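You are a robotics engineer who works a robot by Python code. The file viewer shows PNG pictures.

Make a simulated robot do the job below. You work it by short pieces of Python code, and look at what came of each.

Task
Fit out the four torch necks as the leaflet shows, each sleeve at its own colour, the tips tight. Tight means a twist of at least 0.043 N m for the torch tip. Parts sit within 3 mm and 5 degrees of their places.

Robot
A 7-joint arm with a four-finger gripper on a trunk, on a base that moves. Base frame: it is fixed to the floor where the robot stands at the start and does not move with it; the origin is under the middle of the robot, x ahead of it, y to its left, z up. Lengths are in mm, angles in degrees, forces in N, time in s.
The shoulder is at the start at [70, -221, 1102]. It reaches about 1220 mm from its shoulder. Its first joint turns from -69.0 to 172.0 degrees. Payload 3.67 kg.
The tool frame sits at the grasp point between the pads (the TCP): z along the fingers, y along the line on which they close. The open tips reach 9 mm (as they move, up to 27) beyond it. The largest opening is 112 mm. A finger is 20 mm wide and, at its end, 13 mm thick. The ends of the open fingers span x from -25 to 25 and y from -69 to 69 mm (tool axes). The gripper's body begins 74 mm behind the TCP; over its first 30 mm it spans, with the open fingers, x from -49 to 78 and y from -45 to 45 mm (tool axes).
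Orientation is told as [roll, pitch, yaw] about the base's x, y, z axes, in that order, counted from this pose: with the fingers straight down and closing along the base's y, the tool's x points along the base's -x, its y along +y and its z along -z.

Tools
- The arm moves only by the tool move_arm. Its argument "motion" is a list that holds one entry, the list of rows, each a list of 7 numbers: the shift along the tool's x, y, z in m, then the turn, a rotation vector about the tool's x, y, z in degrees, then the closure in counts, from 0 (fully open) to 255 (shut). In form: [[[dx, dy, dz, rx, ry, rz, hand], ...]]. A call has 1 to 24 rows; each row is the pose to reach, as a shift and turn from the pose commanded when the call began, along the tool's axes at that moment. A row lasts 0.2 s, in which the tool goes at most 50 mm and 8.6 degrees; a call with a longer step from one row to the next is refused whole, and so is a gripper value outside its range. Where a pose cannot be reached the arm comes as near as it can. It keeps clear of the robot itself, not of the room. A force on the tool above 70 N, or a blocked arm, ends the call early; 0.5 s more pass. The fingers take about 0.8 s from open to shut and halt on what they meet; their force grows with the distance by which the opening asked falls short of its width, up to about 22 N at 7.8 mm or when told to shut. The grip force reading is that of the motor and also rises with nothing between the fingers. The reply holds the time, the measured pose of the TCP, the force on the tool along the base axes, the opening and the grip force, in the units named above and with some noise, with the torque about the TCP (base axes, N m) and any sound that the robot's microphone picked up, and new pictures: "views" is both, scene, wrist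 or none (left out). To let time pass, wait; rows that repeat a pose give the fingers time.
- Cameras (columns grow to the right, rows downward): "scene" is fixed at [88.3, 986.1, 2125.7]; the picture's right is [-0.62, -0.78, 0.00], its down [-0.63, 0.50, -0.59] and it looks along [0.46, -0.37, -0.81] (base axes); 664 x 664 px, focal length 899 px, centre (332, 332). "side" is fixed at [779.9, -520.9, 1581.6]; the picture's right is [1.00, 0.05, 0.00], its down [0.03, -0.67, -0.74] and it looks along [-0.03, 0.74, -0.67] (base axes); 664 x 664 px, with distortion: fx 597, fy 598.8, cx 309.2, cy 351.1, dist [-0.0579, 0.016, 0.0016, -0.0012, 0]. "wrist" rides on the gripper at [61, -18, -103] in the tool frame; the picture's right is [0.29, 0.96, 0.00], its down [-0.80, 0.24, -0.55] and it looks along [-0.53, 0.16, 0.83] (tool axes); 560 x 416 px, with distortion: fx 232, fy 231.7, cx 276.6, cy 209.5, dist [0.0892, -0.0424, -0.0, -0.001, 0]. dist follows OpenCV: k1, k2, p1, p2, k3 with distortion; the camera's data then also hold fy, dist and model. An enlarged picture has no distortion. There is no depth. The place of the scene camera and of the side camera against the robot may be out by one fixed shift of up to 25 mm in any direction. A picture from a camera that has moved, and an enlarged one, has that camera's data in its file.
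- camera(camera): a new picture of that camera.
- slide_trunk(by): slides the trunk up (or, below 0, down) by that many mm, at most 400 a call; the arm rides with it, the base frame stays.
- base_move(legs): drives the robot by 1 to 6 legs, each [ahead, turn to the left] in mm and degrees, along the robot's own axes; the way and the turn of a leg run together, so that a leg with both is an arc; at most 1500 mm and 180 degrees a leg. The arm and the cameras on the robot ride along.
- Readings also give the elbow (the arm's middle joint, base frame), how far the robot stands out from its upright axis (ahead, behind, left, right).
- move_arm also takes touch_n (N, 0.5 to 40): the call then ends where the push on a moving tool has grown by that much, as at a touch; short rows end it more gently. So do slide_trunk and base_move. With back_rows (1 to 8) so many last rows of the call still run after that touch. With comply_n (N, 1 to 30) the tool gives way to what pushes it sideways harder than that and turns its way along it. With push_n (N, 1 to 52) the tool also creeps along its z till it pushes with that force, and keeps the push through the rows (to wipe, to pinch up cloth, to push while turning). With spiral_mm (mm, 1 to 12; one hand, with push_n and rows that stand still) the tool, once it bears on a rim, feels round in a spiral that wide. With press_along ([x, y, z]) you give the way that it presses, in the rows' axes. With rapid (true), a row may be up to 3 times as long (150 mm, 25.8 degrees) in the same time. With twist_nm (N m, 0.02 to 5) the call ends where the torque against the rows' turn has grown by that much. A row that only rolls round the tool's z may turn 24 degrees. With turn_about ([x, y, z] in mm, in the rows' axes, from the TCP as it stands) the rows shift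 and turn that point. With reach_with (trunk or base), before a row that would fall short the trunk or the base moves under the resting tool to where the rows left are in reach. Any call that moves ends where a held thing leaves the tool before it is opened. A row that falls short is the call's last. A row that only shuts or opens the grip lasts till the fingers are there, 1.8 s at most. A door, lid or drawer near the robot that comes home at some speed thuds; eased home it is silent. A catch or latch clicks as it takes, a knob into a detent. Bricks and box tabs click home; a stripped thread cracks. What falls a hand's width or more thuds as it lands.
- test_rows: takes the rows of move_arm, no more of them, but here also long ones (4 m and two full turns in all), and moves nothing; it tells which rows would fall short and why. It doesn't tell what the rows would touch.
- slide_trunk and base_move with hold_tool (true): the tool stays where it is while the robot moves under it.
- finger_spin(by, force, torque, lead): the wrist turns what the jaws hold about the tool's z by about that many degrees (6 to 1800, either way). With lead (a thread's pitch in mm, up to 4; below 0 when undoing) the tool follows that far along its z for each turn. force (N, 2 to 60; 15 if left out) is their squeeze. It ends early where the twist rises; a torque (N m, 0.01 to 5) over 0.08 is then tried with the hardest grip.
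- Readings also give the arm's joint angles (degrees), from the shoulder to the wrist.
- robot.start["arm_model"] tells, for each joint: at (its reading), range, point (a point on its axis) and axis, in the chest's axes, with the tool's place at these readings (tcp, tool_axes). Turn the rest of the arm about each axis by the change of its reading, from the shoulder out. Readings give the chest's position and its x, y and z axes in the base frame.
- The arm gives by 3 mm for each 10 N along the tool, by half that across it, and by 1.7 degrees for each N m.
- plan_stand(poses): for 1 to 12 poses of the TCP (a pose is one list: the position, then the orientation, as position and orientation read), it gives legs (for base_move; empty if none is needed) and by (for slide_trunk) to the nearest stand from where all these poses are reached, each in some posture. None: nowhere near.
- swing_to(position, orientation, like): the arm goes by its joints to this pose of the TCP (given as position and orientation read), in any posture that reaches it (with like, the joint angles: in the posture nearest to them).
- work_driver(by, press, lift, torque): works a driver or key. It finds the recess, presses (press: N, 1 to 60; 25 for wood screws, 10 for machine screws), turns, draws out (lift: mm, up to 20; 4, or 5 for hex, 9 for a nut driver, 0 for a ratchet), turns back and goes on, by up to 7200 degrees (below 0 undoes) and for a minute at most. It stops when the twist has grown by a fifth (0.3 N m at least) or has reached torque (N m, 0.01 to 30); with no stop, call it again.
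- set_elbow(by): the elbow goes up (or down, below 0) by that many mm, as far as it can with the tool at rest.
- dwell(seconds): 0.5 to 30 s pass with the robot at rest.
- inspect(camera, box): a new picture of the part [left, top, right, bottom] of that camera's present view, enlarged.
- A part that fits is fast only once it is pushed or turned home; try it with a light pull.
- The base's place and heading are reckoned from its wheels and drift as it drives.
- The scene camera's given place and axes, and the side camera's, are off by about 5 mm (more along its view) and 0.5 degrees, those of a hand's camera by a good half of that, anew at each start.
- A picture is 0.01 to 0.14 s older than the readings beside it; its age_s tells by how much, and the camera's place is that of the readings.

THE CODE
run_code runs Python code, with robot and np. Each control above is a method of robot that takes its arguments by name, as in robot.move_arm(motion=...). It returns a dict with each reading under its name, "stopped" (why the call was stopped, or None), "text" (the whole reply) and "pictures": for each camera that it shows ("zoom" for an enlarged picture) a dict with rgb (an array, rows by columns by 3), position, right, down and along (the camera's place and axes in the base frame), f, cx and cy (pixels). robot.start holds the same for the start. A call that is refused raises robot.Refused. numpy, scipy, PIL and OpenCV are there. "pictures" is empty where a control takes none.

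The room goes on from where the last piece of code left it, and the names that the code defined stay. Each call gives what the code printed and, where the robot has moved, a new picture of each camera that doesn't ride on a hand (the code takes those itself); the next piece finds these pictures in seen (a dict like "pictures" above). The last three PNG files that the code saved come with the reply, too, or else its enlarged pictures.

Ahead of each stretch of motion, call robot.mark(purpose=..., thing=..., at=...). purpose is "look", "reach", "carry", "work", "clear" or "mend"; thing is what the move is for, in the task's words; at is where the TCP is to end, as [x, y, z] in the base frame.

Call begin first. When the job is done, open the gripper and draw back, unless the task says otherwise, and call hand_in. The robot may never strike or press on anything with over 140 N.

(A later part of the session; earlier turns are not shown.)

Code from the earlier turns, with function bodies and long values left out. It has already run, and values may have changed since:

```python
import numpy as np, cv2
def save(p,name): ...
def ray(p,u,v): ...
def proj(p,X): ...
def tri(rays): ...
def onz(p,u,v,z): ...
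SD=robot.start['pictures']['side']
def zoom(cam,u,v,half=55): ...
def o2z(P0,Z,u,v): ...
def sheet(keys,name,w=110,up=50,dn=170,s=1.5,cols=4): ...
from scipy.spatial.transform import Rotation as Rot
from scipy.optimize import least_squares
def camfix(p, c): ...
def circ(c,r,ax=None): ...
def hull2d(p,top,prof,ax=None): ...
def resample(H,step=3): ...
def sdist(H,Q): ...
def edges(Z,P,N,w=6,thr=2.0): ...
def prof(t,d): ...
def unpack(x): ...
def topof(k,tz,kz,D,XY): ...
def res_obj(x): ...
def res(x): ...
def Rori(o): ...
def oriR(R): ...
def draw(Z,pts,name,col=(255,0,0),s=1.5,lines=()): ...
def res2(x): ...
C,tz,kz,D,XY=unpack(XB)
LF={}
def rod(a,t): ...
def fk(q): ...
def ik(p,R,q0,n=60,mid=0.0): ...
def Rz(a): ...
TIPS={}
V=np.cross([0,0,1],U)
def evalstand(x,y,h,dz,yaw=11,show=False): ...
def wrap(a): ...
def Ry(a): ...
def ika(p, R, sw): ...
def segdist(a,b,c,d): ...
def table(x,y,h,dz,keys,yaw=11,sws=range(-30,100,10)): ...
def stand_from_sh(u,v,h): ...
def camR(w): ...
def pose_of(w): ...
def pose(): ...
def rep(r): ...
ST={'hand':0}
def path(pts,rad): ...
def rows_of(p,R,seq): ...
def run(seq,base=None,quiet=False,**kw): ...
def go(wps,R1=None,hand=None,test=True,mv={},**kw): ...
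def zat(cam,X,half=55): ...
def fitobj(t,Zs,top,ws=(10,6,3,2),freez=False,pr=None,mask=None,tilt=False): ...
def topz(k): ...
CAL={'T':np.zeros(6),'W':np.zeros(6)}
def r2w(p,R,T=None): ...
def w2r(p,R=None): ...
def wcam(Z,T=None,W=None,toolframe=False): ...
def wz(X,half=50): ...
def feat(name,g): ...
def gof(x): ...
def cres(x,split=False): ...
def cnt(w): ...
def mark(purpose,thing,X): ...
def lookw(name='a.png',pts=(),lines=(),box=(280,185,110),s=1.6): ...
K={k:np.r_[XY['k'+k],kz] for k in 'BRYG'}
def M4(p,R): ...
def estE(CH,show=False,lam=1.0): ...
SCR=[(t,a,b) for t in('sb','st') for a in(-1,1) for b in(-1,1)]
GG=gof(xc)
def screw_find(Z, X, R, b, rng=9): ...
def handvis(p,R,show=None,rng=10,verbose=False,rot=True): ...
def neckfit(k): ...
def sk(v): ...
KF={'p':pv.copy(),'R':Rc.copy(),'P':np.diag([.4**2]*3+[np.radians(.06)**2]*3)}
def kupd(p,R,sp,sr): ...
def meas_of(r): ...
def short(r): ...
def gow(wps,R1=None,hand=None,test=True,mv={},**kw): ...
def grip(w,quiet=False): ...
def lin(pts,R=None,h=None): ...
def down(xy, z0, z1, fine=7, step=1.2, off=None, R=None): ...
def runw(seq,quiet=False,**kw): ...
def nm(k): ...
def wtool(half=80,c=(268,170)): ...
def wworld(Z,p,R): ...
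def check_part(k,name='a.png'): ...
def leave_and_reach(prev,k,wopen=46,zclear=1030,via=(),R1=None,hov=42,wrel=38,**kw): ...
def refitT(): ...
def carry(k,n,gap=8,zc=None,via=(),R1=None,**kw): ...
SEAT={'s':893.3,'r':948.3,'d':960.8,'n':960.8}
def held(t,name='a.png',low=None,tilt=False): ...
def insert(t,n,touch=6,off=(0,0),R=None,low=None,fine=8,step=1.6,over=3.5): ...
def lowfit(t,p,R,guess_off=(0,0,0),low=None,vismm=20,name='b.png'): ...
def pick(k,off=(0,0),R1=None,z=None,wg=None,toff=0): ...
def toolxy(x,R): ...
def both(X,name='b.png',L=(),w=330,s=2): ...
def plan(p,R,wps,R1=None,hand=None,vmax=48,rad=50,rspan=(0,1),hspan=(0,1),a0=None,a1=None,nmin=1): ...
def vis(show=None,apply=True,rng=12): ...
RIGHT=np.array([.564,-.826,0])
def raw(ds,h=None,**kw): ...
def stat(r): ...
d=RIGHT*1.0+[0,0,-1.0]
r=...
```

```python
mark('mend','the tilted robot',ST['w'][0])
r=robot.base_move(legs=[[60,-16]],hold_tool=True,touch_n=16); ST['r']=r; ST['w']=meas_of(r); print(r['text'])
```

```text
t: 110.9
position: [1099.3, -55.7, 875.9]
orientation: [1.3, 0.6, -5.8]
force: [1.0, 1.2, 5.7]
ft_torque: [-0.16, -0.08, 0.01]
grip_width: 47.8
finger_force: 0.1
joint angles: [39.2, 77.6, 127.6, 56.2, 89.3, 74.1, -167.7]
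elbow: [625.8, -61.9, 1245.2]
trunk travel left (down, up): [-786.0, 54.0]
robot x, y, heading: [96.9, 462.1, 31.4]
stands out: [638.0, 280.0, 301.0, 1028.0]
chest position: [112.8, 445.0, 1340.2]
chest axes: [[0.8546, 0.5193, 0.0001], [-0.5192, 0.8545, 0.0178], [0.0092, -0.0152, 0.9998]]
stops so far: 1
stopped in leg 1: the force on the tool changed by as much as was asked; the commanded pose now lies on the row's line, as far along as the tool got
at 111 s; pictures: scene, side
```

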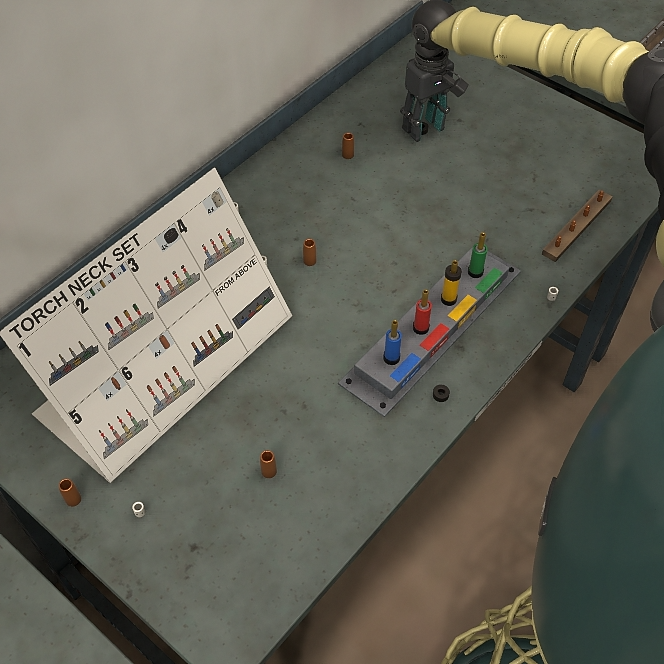

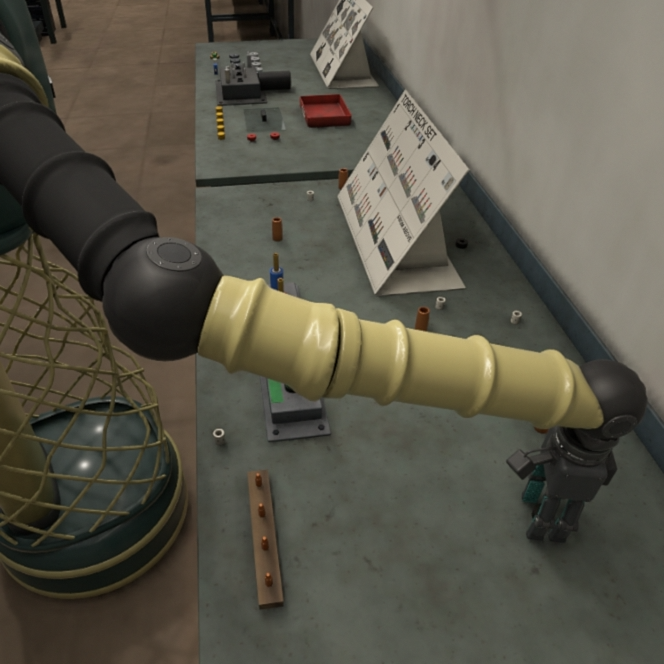

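```python
r=robot.base_move(legs=[[100,-27]],hold_tool=True,touch_n=32); ST['r']=r; ST['w']=meas_of(r); print(r['text'])
Q=lookw('a.png')
```

```text
t: 115.6
position: [1092.3, -59.0, 877.5]
orientation: [0.9, 0.6, -6.4]
force: [-0.9, -0.3, 1.8]
ft_torque: [-0.13, -0.02, -0.05]
grip_width: 47.8
finger_force: 0.4
joint angles: [58.3, 50.2, 120.9, 56.3, 71.6, 84.0, -167.9]
elbow: [617.0, -79.4, 1161.6]
trunk travel left (down, up): [-785.0, 55.0]
robot x, y, heading: [194.6, 496.7, 4.2]
stands out: [911.0, 280.0, 300.0, 702.0]
chest position: [193.2, 496.2, 1337.2]
chest axes: [[0.9976, 0.0693, -0.0002], [-0.0693, 0.9976, 0.0006], [0.0002, -0.0006, 1.0]]
stops so far: 1
at 116 s; pictures: scene, side, a.png
```

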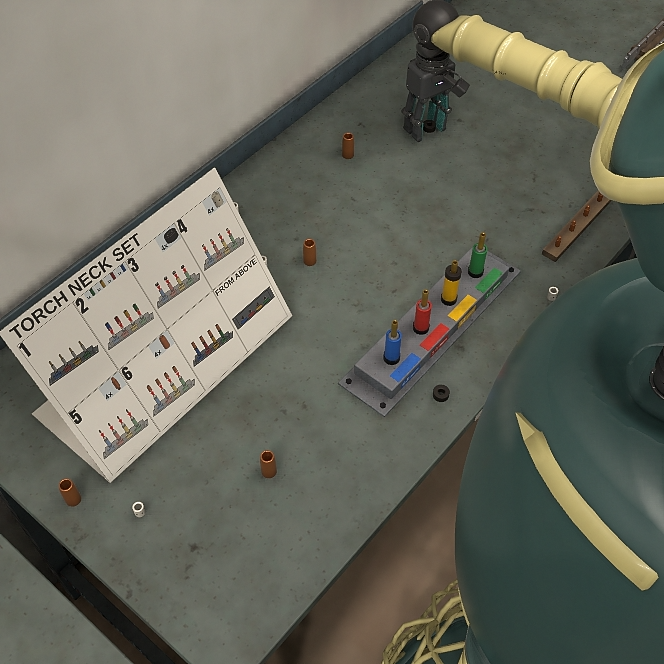

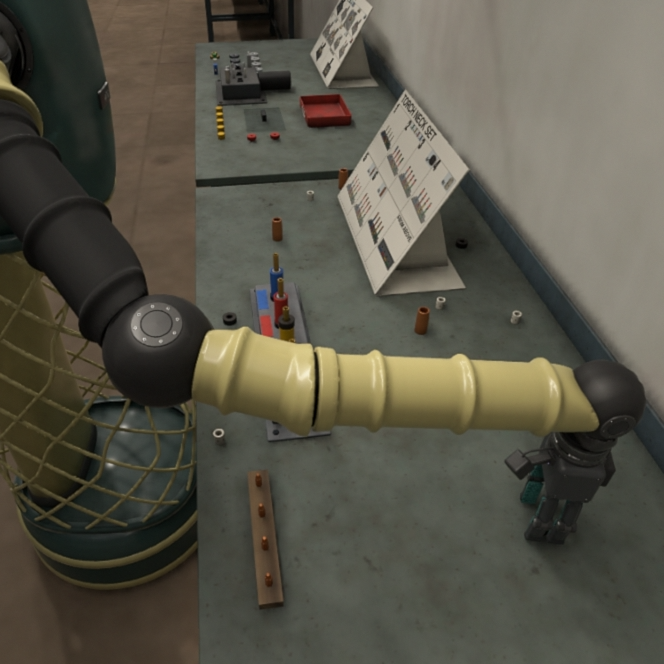

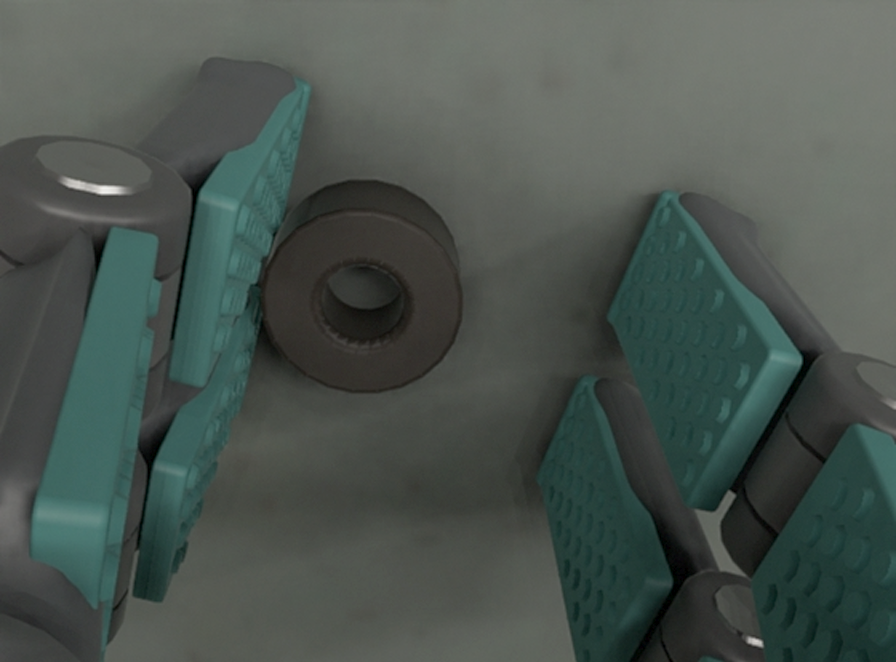

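```python
p,R=ST['w']; print(p,oriR(R))
Za=zat('scene',p+[0,0,70]); Zb=zat('side',p+[0,0,70])
pts=lambda b:[p+R@feat(f,GG) for f in SCR if f[2]==b]
draw(Za,pts(1),'a.png',s=1.2); draw(Zb,pts(-1),'b.png',s=1.2)
for k in ('n1','n2','n3','n4','d1','d2','d3','d4','r1','r4'):
    X=np.r_[XY[k],topz(k)]; c='side' if k in('d3','d4','r4','d1') else 'scene'
    x,info,_,_=fitobj(k[0],[zat(c,X-[0,0,15])],X,ws=(4,2)); print(k,x[:2]-XY[k],info)
```

```text
[1091.17  -53.86  876.05] [ 0.94  0.62 -6.19]
n1 [0.03 0.04] [0.84]
n2 [-0.02  0.1 ] [0.89]
n3 [-0.05  0.11] [0.9]
n4 [0.1  0.03] [0.92]
d1 [-0.04  0.24] [0.81]
d2 [0.12 0.05] [0.93]
d3 [-0.13 -0.32] [0.79]
d4 [-0.23 -0.08] [0.85]
r1 [0.03 0.02] [1.0]
r4 [0.02 0.21] [0.87]
at 116 s; pictures: a.png, b.png
```

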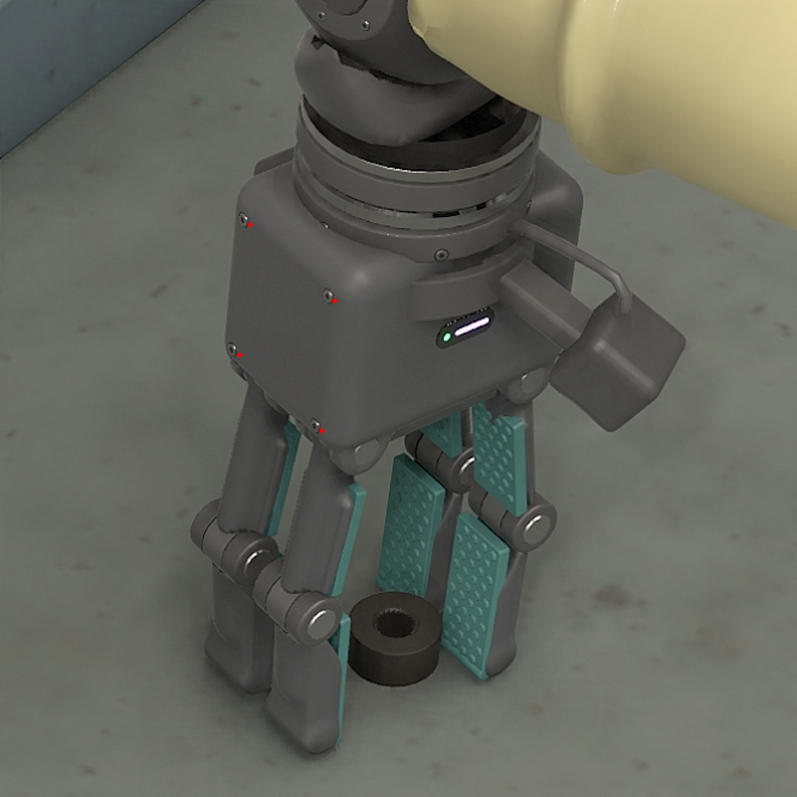

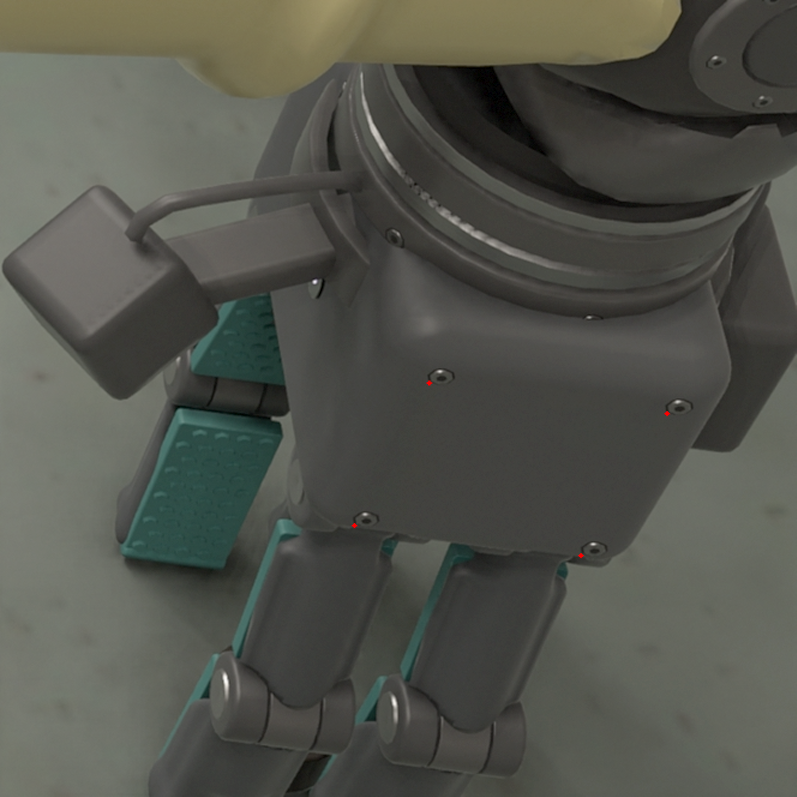

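```python
pv,Rv,n=handvis(p+[2.5,0,0],R,'a.png',rng=12,verbose=True); print(pv,oriR(Rv),n)
PAIRS=[(w2r(ST['w'][0]),pv)]; TP=CAL['T'].copy()
def refitT():
    f=lambda T:np.r_[np.concatenate([(r2w(a,np.eye(3),T)[0]-b)/.6 for a,b in PAIRS]),(T[3:]-TP[3:])/[.05,.05,.25]]
    CAL['T']=least_squares(f,CAL['T']).x
refitT(); ST['w']=meas_of(ST['r']); print(CAL['T'],ST['w'][0])
Q=wworld(wtool(70,(255,180)),pv,Rv); g=onz(wworld(wcam(lookw(None)['raw'],toolframe=True),pv,Rv),364/1.6,300/1.6,topz('r3'))
x,info,_,H=fitobj('r',[Q],g); print(x,info,Rv.T@(x[:3]-pv)); XY['r3']=x[:2]+[.4,-.1]
BASE=[194.6,496.7,4.2]
def post(X,R,sws=(20,30,40,50,60,70,80,100),cz=1360,base=None):
    b=base or BASE; ch=np.array([b[0],b[1],cz]); out=[]
    for sw in sws:
        a=ika(Rz(-b[2])@(np.array(X)-ch),Rz(-b[2])@R,sw)
        if a is None: print('  unreachable'); return
        print('  sw',sw,a[0].round(),'margin',round(a[1]),'elbow chest',a[2].round(),'wrist',a[3].round(),'leaflet',round(segdist(Rz(b[2])@a[2]+ch,Rz(b[2])@a[3]+ch,LF['tn'][0],LF['tf'][0])))
for nme,X,y in (('r3',[*XY['r3'],878],-20),('kG',[*K['G'][:2],1010],0),('r1',[*XY['r1'],878],0),('r4',[*XY['r4'],878],10),('n4',[*XY['n4'],902],10),('d2',[*XY['d2'],880],10),('t4',TIPS['t4'],-60)):
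    print(nme); post(X,Rori([0,0,y]),sws=(30,50,70,90))
```

```text
[('scene', 32), ('scene', 30), ('scene', 37), ('scene', 43), ('side', 32), ('side', 33), ('side', 37), ('side', 37)] [0.6  0.32 0.34 0.3  0.94 0.6  0.04 0.32]
[1093.53  -53.03  876.71] [ 0.98  0.5  -6.22] (4, 4)
[-0.01  4.5  -0.44  0.05  0.01  0.21] [1093.53  -53.03  876.71]
[1090.53  -63.6   860.95    0.     -0.  ] [0.86] [  1.7  -11.1   15.59]
r3
  sw 30 [  99.   40.   23.   56.  141.   49. -164.] margin 23 elbow chest [ 478. -544.   30.] wrist [ 853. -625. -260.] leaflet 535
  sw 50 [  92.   47.   46.   56.  119.   57. -157.] margin 45 elbow chest [ 442. -586.  -13.] wrist [ 853. -625. -260.] leaflet 543
  sw 70 [  80.   52.   73.   56.   99.   66. -153.] margin 49 elbow chest [ 411. -609.  -70.] wrist [ 853. -625. -260.] leaflet 546
  sw 90 [  66.   52.  102.   56.   82.   76. -153.] margin 39 elbow chest [ 388. -611. -136.] wrist [ 853. -625. -260.] leaflet 546
kG
  sw 30 [ 141.   39.   -1.  130.   96.   29. -121.] margin 14 elbow chest [ 350. -552.  290.] wrist [ 514. -379. -128.] leaflet 454
  sw 50 [ 139.   57.   10.  130.   88.   48. -120.] margin 14 elbow chest [ 287. -653.  196.] wrist [ 514. -379. -128.] leaflet 454
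  sw 70 [ 123.   73.   34.  130.   82.   66. -122.] margin 14 elbow chest [ 229. -713.   69.] wrist [ 514. -379. -128.] leaflet 454
  sw 90 [  50.   79.  116.  130.   76.   85. -125.] margin 14 elbow chest [ 183. -725.  -75.] wrist [ 514. -379. -128.] leaflet 454
r1
  sw 30 [111.  18.  18. 139.  43.  35. -43.] margin 5 elbow chest [ 547. -369.  148.] wrist [ 395. -165. -260.] leaflet 431
  sw 50 [103.  34.  30. 139.  52.  49. -63.] margin 5 elbow chest [ 506. -498.   69.] wrist [ 395. -165. -260.] leaflet 443
  sw 70 [ 88.  48.  49. 139.  54.  65. -76.] margin 5 elbow chest [ 436. -590.  -38.] wrist [ 395. -165. -260.] leaflet 445
  sw 90 [ 61.  56.  79. 139.  53.  81. -88.] margin 5 elbow chest [ 346. -634. -160.] wrist [ 395. -165. -260.] leaflet 445
r4
  sw 30 [  96.   -8.   30.   53.  142.   50. -147.] margin 15 elbow chest [ 582. -129.   23.] wrist [ 901.   95. -260.] leaflet 47
  sw 50 [  91.   -2.   47.   53.  119.   58. -140.] margin 21 elbow chest [ 589. -181.  -18.] wrist [ 901.   95. -260.] leaflet 41
  sw 70 [  84.    3.   66.   53.  100.   66. -136.] margin 26 elbow chest [ 586. -217.  -73.] wrist [ 901.   95. -260.] leaflet 31
  sw 90 [  75.    5.   84.   53.   82.   76. -136.] margin 28 elbow chest [ 573. -235. -136.] wrist [ 901.   95. -260.] leaflet 17
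n4
  sw 30 [ 105.  -29.   37.   68.  137.   45. -116.] margin -6 elbow chest [506.  51.  83.] wrist [ 652.  381. -236.] leaflet 137
  sw 50 [  96.  -21.   50.   68.  115.   55. -107.] margin 2 elbow chest [543.  -6.  29.] wrist [ 652.  381. -236.] leaflet 137
  sw 70 [  87.  -16.   64.   68.   97.   66. -103.] margin 7 elbow chest [560. -50. -43.] wrist [ 652.  381. -236.] leaflet 137
  sw 90 [  76.  -12.   78.   68.   81.   77. -103.] margin 11 elbow chest [ 555.  -77. -124.] wrist [ 652.  381. -236.] leaflet 137
d2
  sw 30 [ 109.  -26.   38.   87.  125.   35. -100.] margin -3 elbow chest [512.  27. 121.] wrist [ 565.  319. -258.] leaflet 219
  sw 50 [ 99. -17.  50.  87. 105.  48. -91.] margin 6 elbow chest [558. -47.  54.] wrist [ 565.  319. -258.] leaflet 219
  sw 70 [ 88.  -9.  62.  87.  89.  62. -89.] margin 14 elbow chest [ 577. -108.  -36.] wrist [ 565.  319. -258.] leaflet 219
  sw 90 [ 76.  -4.  76.  87.  76.  76. -91.] margin 19 elbow chest [ 567. -147. -138.] wrist [ 565.  319. -258.] leaflet 219
t4
  sw 30 [ 143.   63.  -20.  103.  110.   30. -110.] margin 27 elbow chest [ 230. -691.  159.] wrist [ 481. -701. -252.] leaflet 715
  sw 50 [ 160.   77.  -23.  103.   94.   45. -105.] margin 10 elbow chest [ 136. -732.   83.] wrist [ 481. -701. -252.] leaflet 715
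  sw 70 [  93.   94.   58.  103.   83.   62. -105.] margin 41 elbow chest [  61. -742.  -20.] wrist [ 481. -701. -252.] leaflet 715
  sw 90 [ 144.  107.   20.  103.   72.   77. -109.] margin 26 elbow chest [  14. -721. -137.] wrist [ 481. -701. -252.] leaflet 715
at 116 s; pictures: a.png
```

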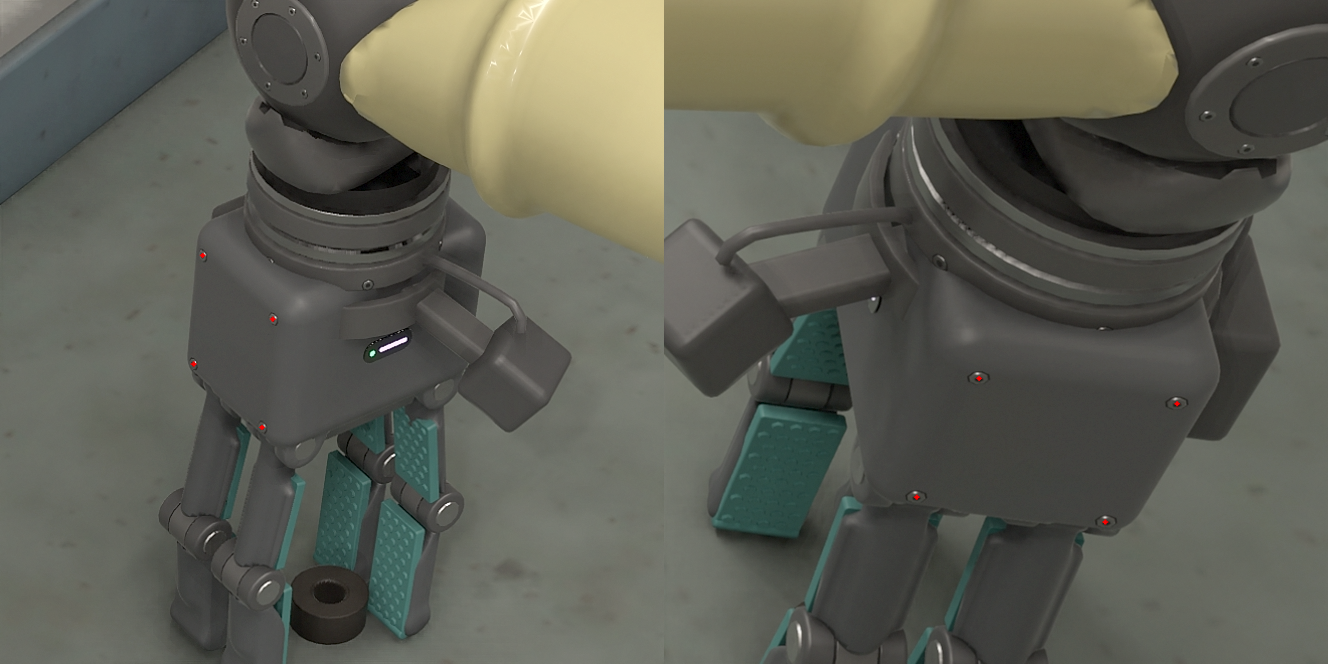

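```python
KF['p']=pv+[0,0,-.5]; KF['R']=Rot.from_matrix([Rv,ST['w'][1]]).mean().as_matrix(); KF['P']=np.diag([1.]*3+[np.radians(.3)**2]*3)
R3=Rori([0,0,-16]); G=np.r_[XY['r3'],878.5]
mark('reach','black insulating ring',G)
r=gow([np.r_[pv[:2],880.5],G+[0,0,1.5],G],R3,hand=cnt(40),rad=2,a0=2.5,a1=2.5,rspan=(.15,1),hspan=(.6,1))
p,R,n=vis(); print(r['chest axes'][2]); check_part('r3')
```

```text
t 117.1 stop None | w [1091.71  -64.08  879.58] [  0.1    0.09 -16.1 ] | cmd [1091.46  -63.95  879.22] [  0.07   0.07 -16.07] | F [0.4, -0.3, 0.8] T [0.03, 0.02, -0.01] grip 40.3 0.2 
    q [58.2, 51.0, 120.8, 56.9, 71.0, 83.7, -158.1] el [612.2, -83.4, 1168.1] ["joints allow a turn about the tool's z of: [330.0, -10.0]", 'stops so far: 1']
  vis [1091.36  -63.1   878.79] [ -0.05  -0.04 -15.91] (4, 4) minus cmd [-0.09  0.85 -0.44] minus w [-0.35  0.97 -0.8 ] tilt [0.0004, -0.0007]
[0.0004, -0.0007, 1.0]
  vis [1091.36  -63.11  878.78] [ -0.05  -0.03 -15.91] (4, 4) minus cmd [-0.02  0.17 -0.1 ] minus w [-0.18  0.48 -0.4 ] tilt [0.0004, -0.0007]
  wrist sees r3 off by [-0.38  0.45] [0.89]
at 117 s; pictures: scene, side, a.png
```

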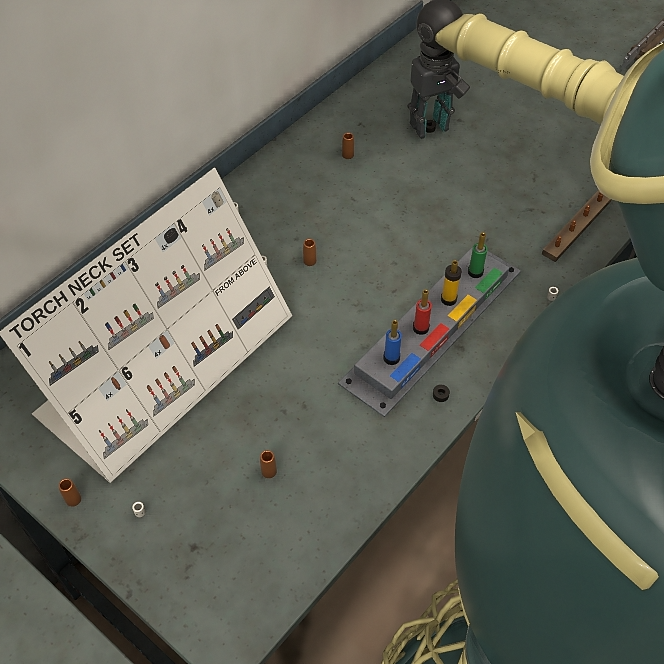

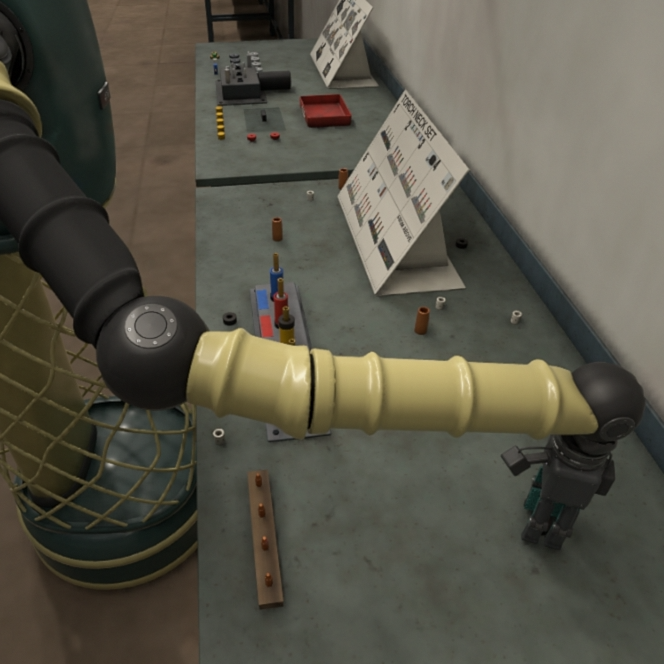

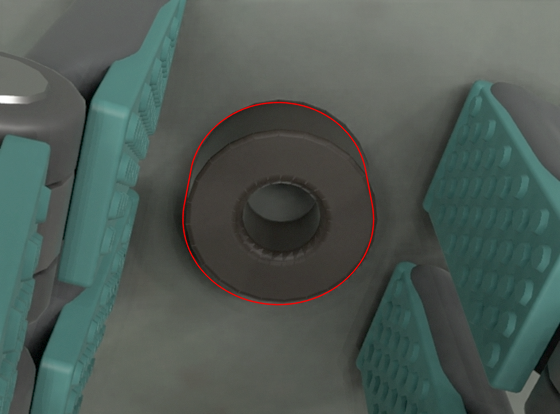

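```python
def elbow(by):
    r=robot.set_elbow(by=by); ST['r']=r; ST['w']=meas_of(r); short(r); print('   tilt',r['chest axes'][2][:2],r['trunk travel left (down, up)']); return r
def short(r):
    ex=[l for l in r['text'].split('\n') if not l.startswith(('t:','position','orientation','force:','ft_torque','grip_width','finger_force','joint angles','elbow','trunk travel','robot x','stands out','chest','stopped in','stops so'))]
    p,R=ST['w']
    print('t',r['t'],'stop',r['stopped'] and r['stopped'][:60],'| w',p,oriR(R),'| cmd',KF['p'],oriR(KF['R']),'| F',r['force'],'T',r['ft_torque'],'grip',r['grip_width'],r['finger_force'],'\n    q',r['joint angles'],'el',r['elbow'],'tilt',r['chest axes'][2][:2],'trunk',r['trunk travel left (down, up)'][1],ex)
r=elbow(170); p,R,n=vis()
e=np.r_[XY['r3']+[-.1,.2]-p[:2],0]; print(e)
ST['grasp_z']=p[2]
if np.linalg.norm(e)<1.2: grip(15)
else:
    q=KF['p']+e; runw([(q,KF['R'],cnt(30)),(q,KF['R'],cnt(15))])
RD=Rori([0,0,4])
carry('r3','G',gap=5,vmax=38,rspan=(.1,.8),rad=[90,25]); p,R,n=vis(); x=held('r','a.png')
```

```text
t 119.8 stop None | w [1091.3   -63.75  879.1 ] [  0.14   0.13 -16.09] | cmd [1091.37  -63.16  878.81] [  0.02   0.03 -16.  ] | F [-0.7, -0.6, 0.5] T [0.01, 0.01, 0.0] grip 40.3 0.1 
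    q [92.6, 48.9, 49.3, 56.7, 115.3, 59.6, -159.5] el [666.6, -67.5, 1334.6] tilt [0.0003, -0.0012] trunk 55.0 []
   tilt [0.0003, -0.0012] [-785.0, 55.0]
  vis [1090.99  -64.12  879.22] [  0.02  -0.04 -15.97] (4, 4) minus cmd [-0.38 -0.97  0.41] minus w [-0.31 -0.37  0.12] tilt [0.0003, -0.0012]
[-0.16  0.62  0.  ]
t 120.4 stop None | w [1091.6   -63.13  879.25] [  0.12   0.17 -16.09] | cmd [1091.19  -63.72  879.12] [  0.05   0.06 -16.02] | F [0.5, 0.8, 1.4] T [-0.01, -0.01, 0.01] grip 24.6 19.1 
    q [92.6, 48.9, 49.4, 56.7, 115.3, 59.7, -159.6] el [666.6, -67.5, 1334.6] tilt [0.0004, -0.0008] trunk 55.0 ['mean force: [-0.13, -0.02, 0.47]', "joints allow a turn about the tool's z of: [350.0, -10.0]"]
t 125.0 stop None | w [ 735.13  156.34 1018.16] [ 0.02 -0.05  4.19] | cmd [ 735.11  156.21 1018.2 ] [-0.   -0.01  4.03] | F [0.4, 0.3, -0.6] T [-0.01, 0.05, 0.03] grip 24.6 18.6 
    q [124.6, 75.0, 37.5, 130.8, 83.9, 70.3, -127.1] el [457.5, -205.0, 1403.9] tilt [0.0004, -0.0007] trunk 55.0 ["joints allow a turn about the tool's z of: [300.0, -40.0]"]
  vis [ 734.87  155.35 1017.94] [ 0.03 -0.09  4.15] (4, 4) minus cmd [-0.24 -0.86 -0.26] minus w [-0.26 -0.98 -0.22] tilt [0.0004, -0.0007]
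  held: x,y (yaw 0), lower end [-0.19 -0.01] 31.226999107555937 expected 30.7113860085409 tilt% [ 0. -0.] [0.77]
at 125 s; pictures: scene, side, a.png
```

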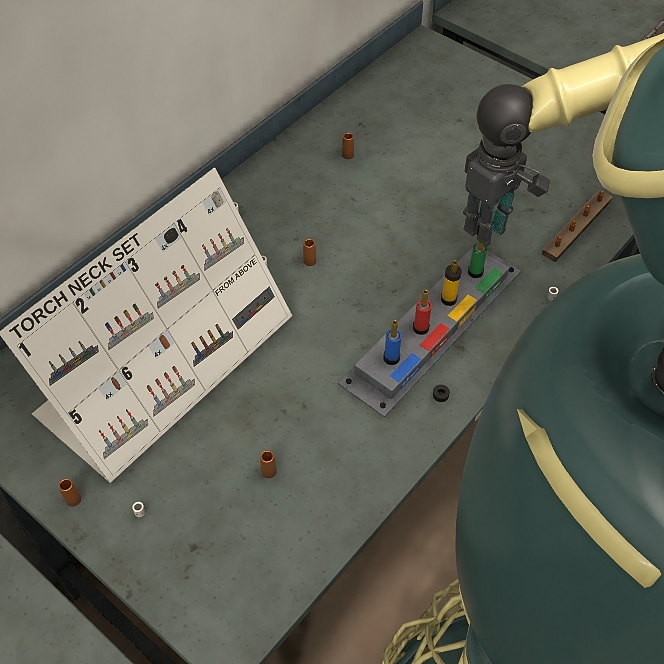

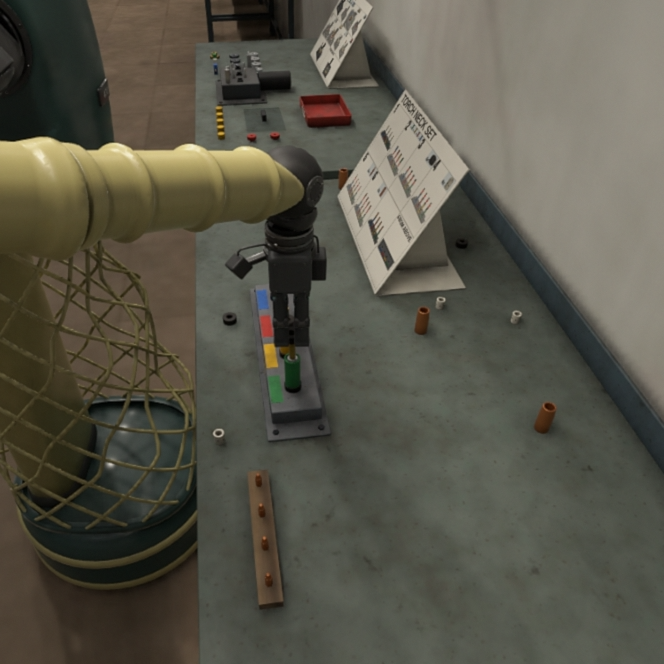

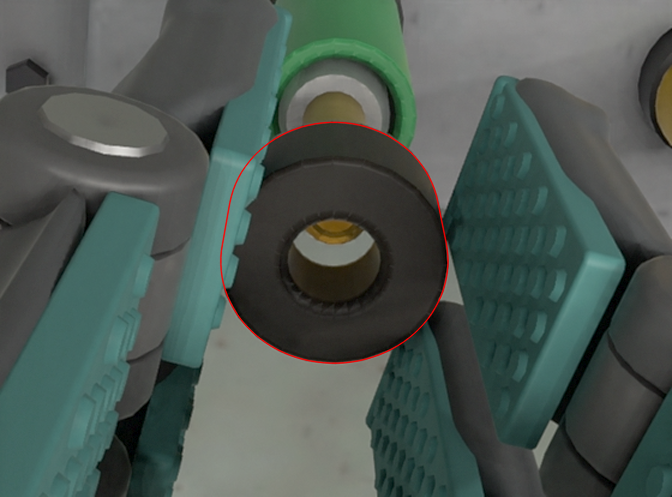

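```python
def insert(t,n,touch=6,off=(0,0),R=None,low=None,fine=7,step=1.6,over=3.5):
    low=low or ST['grasp_z']-tz; xy=K[n][:2]+off; zs=SEAT[t]+low; z0=KF['p'][2]; zt=K[n][2]+low
    zz=[z0-(z0-zt)*.25,z0-(z0-zt)*.5,zt+.7,zt-1,zt-3]
    seq=lin([[*xy,z] for z in zz],R)+down(xy,zz[-1],zs-over,fine=fine,step=step,R=R)
    r=runw(seq,touch_n=touch); p,Rv,nn=vis(apply=False)
    z=p[2] if min(nn)>=2 else ST['w'][0][2]
    if min(nn)>=2: KF['p'][2]=(z+KF['p'][2])/2
    print('  seat error',round(z-zs,2)); return z-zs
def trunk(by,**kw):
    a=ST['w'][0].copy(); r=robot.slide_trunk(by=by,**kw); ST['r']=r; ST['w']=meas_of(r)
    if not kw: KF['p'][2]+=by
    KF['P'][:3,:3]+=np.eye(3); kupd(*ST['w'],.7,.17); short(r); return r
e=insert('r','G',off=-toolxy(x,R)*.7)
if abs(e)<1.6:
    mark('clear','black insulating ring',KF['p']+[0,0,48]); grip(40,quiet=True); trunk(48)
    seq=plan(KF['p'],KF['R'],[[665,290,1030],[*XY['r1'],950],[*XY['r1'],912]],RD,cnt(48),rad=[60,30],vmax=38)
    print(robot.test_rows(motion=[rows_of(KF['p'],KF['R'],seq)])['text'])
```

```text
t 128.8 stop stopped in row 13: the force on the tool changed by as much  | w [734.78 156.17 979.19] [-0.06  0.02  4.33] | cmd [735.37 156.33 979.19] [0. 0. 4.] | F [0.7, 0.1, 1.2] T [0.03, 0.01, 0.0] grip 24.6 18.5 
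    q [120.8, 73.0, 35.8, 129.4, 80.7, 65.8, -125.7] el [474.1, -198.2, 1402.0] tilt [0.0001, -0.0006] trunk 50.0 ["joints allow a turn about the tool's z of: [290.0, -40.0]"]
  vis [735.72 155.81 979.15] [ 0.04 -0.11  4.15] (4, 4) minus cmd [ 0.35 -0.52 -0.04] minus w [ 0.94 -0.36 -0.04] tilt [0.0001, -0.0006]
  seat error 0.14
t 130.5 stop None | w [ 734.26  155.62 1025.53] [-0.05  0.01  4.31] | cmd [ 734.5   155.82 1025.91] [-0.02 -0.    4.07] | F [0.7, -0.3, 0.7] T [-0.03, 0.01, -0.01] grip 40.1 0.1 
    q [121.1, 73.1, 35.6, 129.6, 80.7, 65.8, -125.7] el [477.5, -200.2, 1453.7] tilt [0.0004, -0.0008] trunk 2.0 []
every row is in reach
at 130 s; pictures: scene, side, 332_zoom.png, 333_zoom.png
```

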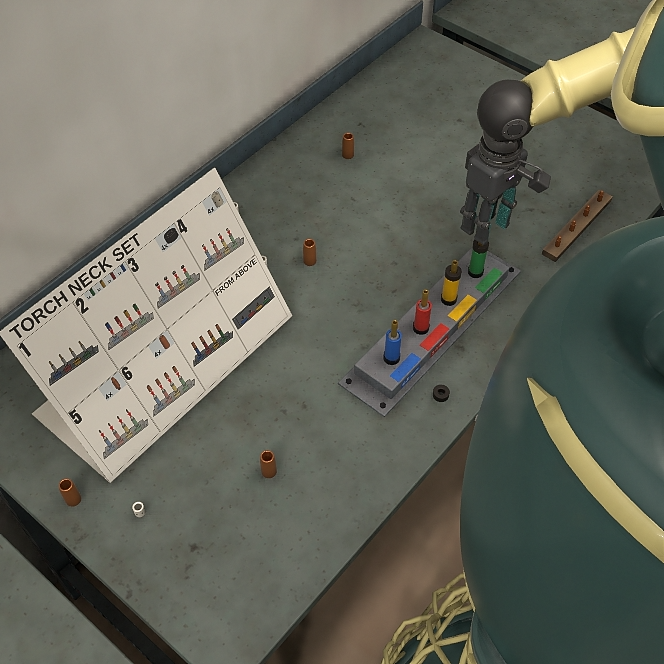

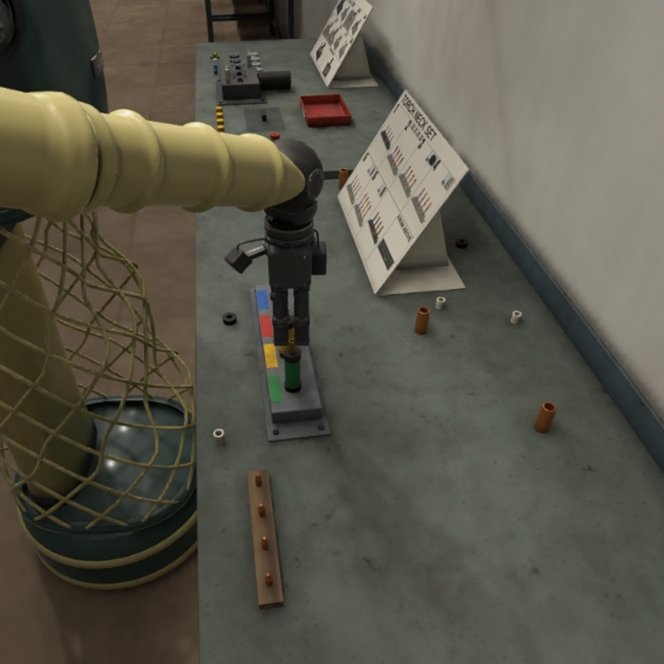

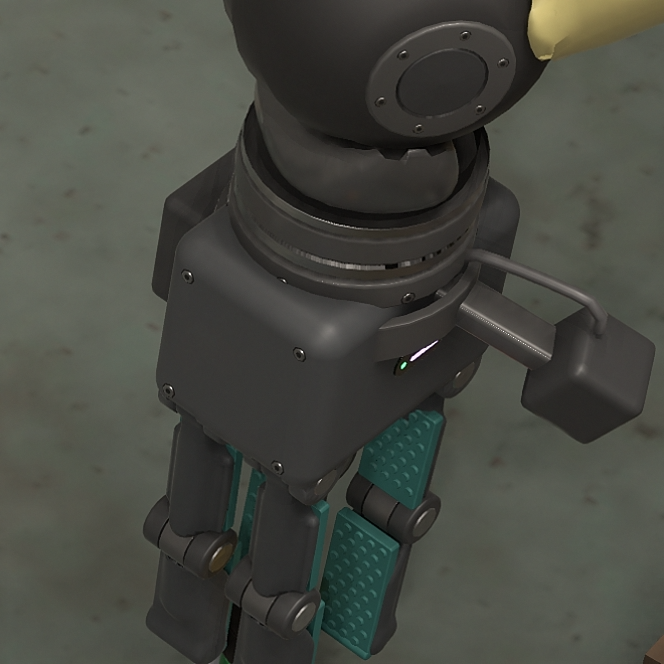

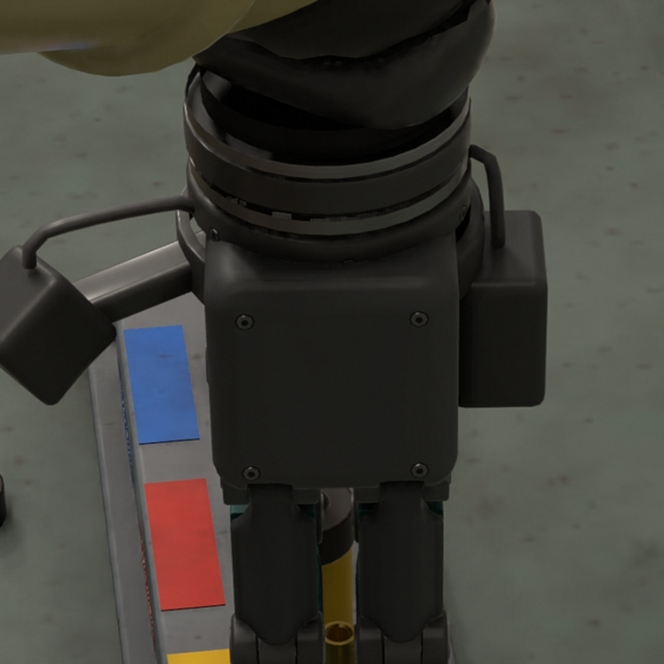

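```python
mark('reach','black insulating ring',np.r_[XY['r1'],878])
r=runw(seq); o,q_=check_part('r1')
```

```text
t 133.6 stop None | w [600.48 361.49 913.28] [-0.08  0.08  3.85] | cmd [600.56 361.13 912.64] [0.01 0.01 3.98] | F [0.6, -0.1, -0.2] T [-0.03, 0.01, 0.0] grip 47.4 0.0 
    q [95.1, 44.1, 41.9, 139.3, 55.5, 59.8, -76.4] el [695.6, -37.1, 1396.2] tilt [0.0002, -0.0002] trunk 2.0 ["joints allow a turn about the tool's z of: [270.0, -220.0]"]
  vis [600.99 361.7  913.13] [0.04 0.02 3.93] (4, 4) minus cmd [0.42 0.57 0.49] minus w [ 0.51  0.2  -0.15] tilt [0.0002, -0.0002]
  wrist sees r1 off by [-0.39 -0.1 ] [0.96]
at 134 s; pictures: scene, side, a.png
```

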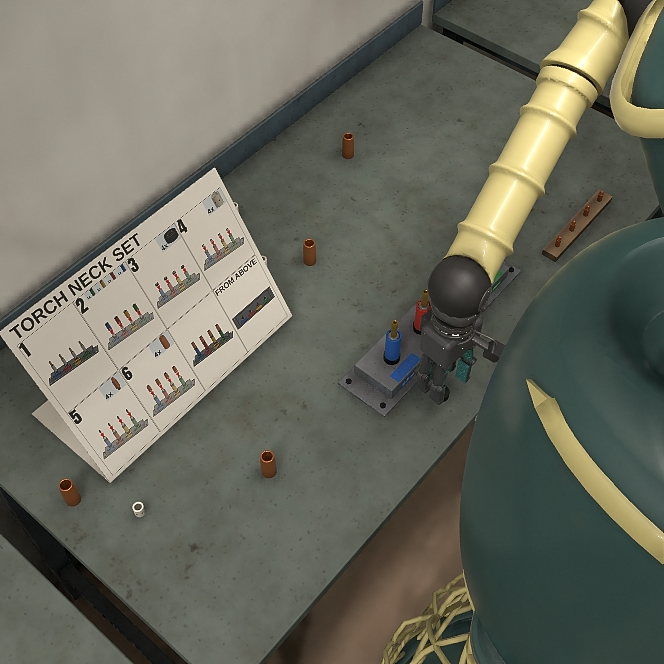

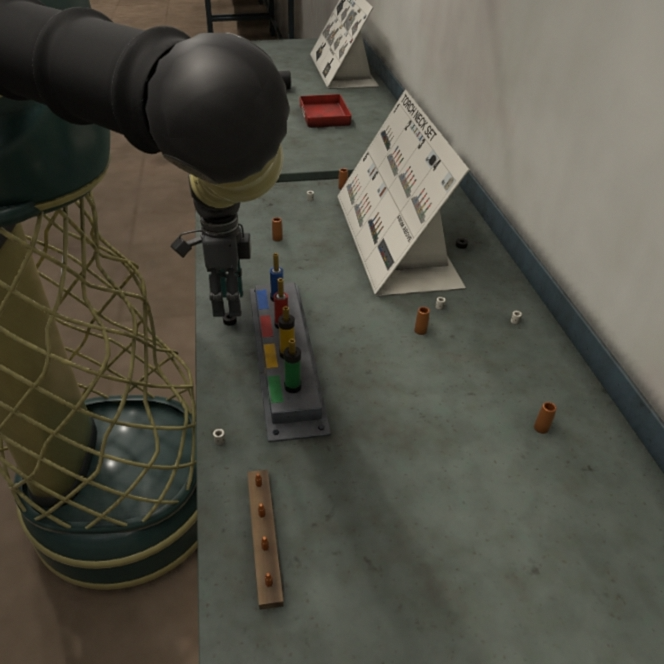

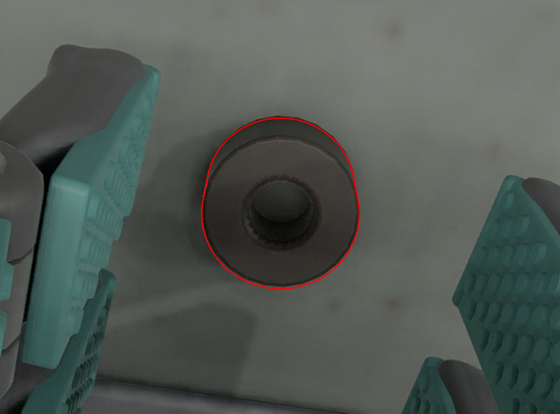

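```python
pick('r1')
low=ST['grasp_z']-tz; Hh=K['R']+[0,0,low+5]
mark('carry','black insulating ring',np.r_[K['R'][:2],SEAT['r']+low])
gow([[*XY['r1'],950],[650,342,1035],[*Hh[:2],1045],Hh],RD,rad=[50,30,22],vmax=38)
p,R,n=vis(); x=held('r','a.png'); print(p[:2]+toolxy(x,R)-K['R'][:2])
if min(n)>=2 and np.linalg.norm(p[:2]+toolxy(x,R)-K['R'][:2])<1.6:
    e=insert('r','R',off=-toolxy(x,R)*.7)
for y in (-79,):
    for lean in (0,8):
        Rl=Rot.from_rotvec(V*np.radians(lean)).as_matrix()@Rori([0,0,y]); X=np.r_[XY['r4'],850.5]-Rl[:,2]*27
        print(lean,Rl[:,2],X); post(X,Rl,sws=(10,20,30,40,50,60),cz=1385)
sd=camfix(SD,C['side']); draw(zat('side',np.r_[XY['r4'],900],70),[],'b.png')
```

```text
vis [600.27 360.32 878.76] [0.11 0.1  3.87] (4, 4) minus cmd [-0.26 -0.34  0.43] minus w [-0.08  0.03 -0.55] tilt [0.0001, -0.0003]
t 135.7 stop None | w [601.58 361.12 878.5 ] [-0.04  0.13  3.82] | cmd [600.76 360.76 878.36] [0.   0.02 3.97] | F [-0.1, 0.0, 0.4] T [0.0, 0.03, -0.01] grip 24.9 20.8 
    q [92.9, 43.2, 41.0, 137.3, 53.2, 58.5, -75.7] el [697.7, -28.8, 1371.1] tilt [0.0002, -0.0004] trunk 14.0 ['mean force: [-0.48, 0.18, -0.15]', "joints allow a turn about the tool's z of: [270.0, -220.0]"]
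t 138.6 stop None | w [ 706.38  312.68 1017.21] [0.02 0.2  3.81] | cmd [ 705.72  313.1  1017.68] [0.   0.02 3.99] | F [0.2, 0.5, -0.4] T [-0.02, 0.02, -0.03] grip 24.9 21.0 
    q [112.8, 53.0, 42.6, 134.9, 79.1, 60.3, -100.4] el [626.2, -98.1, 1483.3] tilt [0.0004, -0.0004] trunk 14.0 ["joints allow a turn about the tool's z of: [270.0, -70.0]"]
  vis [ 706.16  312.59 1017.02] [0.15 0.09 3.73] (4, 4) minus cmd [ 0.44 -0.51 -0.67] minus w [-0.22 -0.1  -0.19] tilt [0.0004, -0.0004]
  held: x,y (yaw 0), lower end [ 0.1  -0.09] 30.6733516717424 expected 30.251971093159113 tilt% [ 0. -0.] [0.77]
[ 0.77 -0.74]
t 142.3 stop stopped in row 13: the force on the tool changed by as much  | w [706.08 313.16 978.9 ] [0.01 0.12 3.8 ] | cmd [705.42 313.3  978.9 ] [0. 0. 4.] | F [0.5, -0.1, 0.6] T [0.02, -0.01, 0.02] grip 24.9 21.0 
    q [109.1, 51.3, 41.1, 133.3, 74.8, 57.6, -98.3] el [636.3, -88.7, 1469.5] tilt [0.0001, -0.0005] trunk 12.0 ["joints allow a turn about the tool's z of: [270.0, -80.0]"]
  vis [705.62 313.06 978.56] [0.15 0.06 3.76] (4, 4) minus cmd [ 0.2  -0.25 -0.33] minus w [-0.46 -0.1  -0.33] tilt [0.0001, -0.0005]
  seat error 0.01
0 [ 0.  0. -1.] [1086.34  657.06  877.5 ]
  sw 10 [ 97. -17.  11.  51. 167.  46. -70.] margin -3 elbow chest [567. -66.  21.] wrist [ 901.   95. -286.] leaflet 49
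  sw 20 [ 95. -13.  20.  51. 154.  48. -64.] margin 10 elbow chest [576. -96.  13.] wrist [ 901.   95. -286.] leaflet 49
  sw 30 [ 94.  -9.  29.  51. 142.  50. -59.] margin 14 elbow chest [ 582. -124.    1.] wrist [ 901.   95. -286.] leaflet 47
  sw 40 [ 91.  -5.  38.  51. 130.  53. -55.] margin 18 elbow chest [ 586. -150.  -17.] wrist [ 901.   95. -286.] leaflet 45
  sw 50 [ 89.  -2.  47.  51. 119.  57. -52.] margin 21 elbow chest [ 588. -174.  -38.] wrist [ 901.   95. -286.] leaflet 42
  sw 60 [ 85.   0.  56.  51. 109.  61. -50.] margin 23 elbow chest [ 587. -194.  -63.] wrist [ 901.   95. -286.] leaflet 37
8 [-0.14 -0.03 -0.99] [1090.03  657.76  877.24]
  sw 10 [ 91. -17.  10.  39. 171.  60. -74.] margin -7 elbow chest [566. -63. -26.] wrist [ 935.   99. -288.] leaflet 57
  sw 20 [ 90. -14.  19.  39. 160.  61. -70.] margin 4 elbow chest [572. -84. -31.] wrist [ 935.   99. -288.] leaflet 56
  sw 30 [ 89. -11.  28.  39. 149.  63. -66.] margin 12 elbow chest [ 576. -105.  -41.] wrist [ 935.   99. -288.] leaflet 55
  sw 40 [ 87.  -8.  37.  39. 138.  65. -63.] margin 15 elbow chest [ 579. -124.  -53.] wrist [ 935.   99. -288.] leaflet 52
  sw 50 [ 85.  -6.  47.  39. 127.  67. -61.] margin 17 elbow chest [ 580. -141.  -69.] wrist [ 935.   99. -288.] leaflet 48
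  sw 60 [ 83.  -4.  56.  39. 117.  70. -59.] margin 19 elbow chest [ 580. -155.  -87.] wrist [ 935.   99. -288.] leaflet 44
at 142 s; pictures: scene, side, a.png, b.png
```

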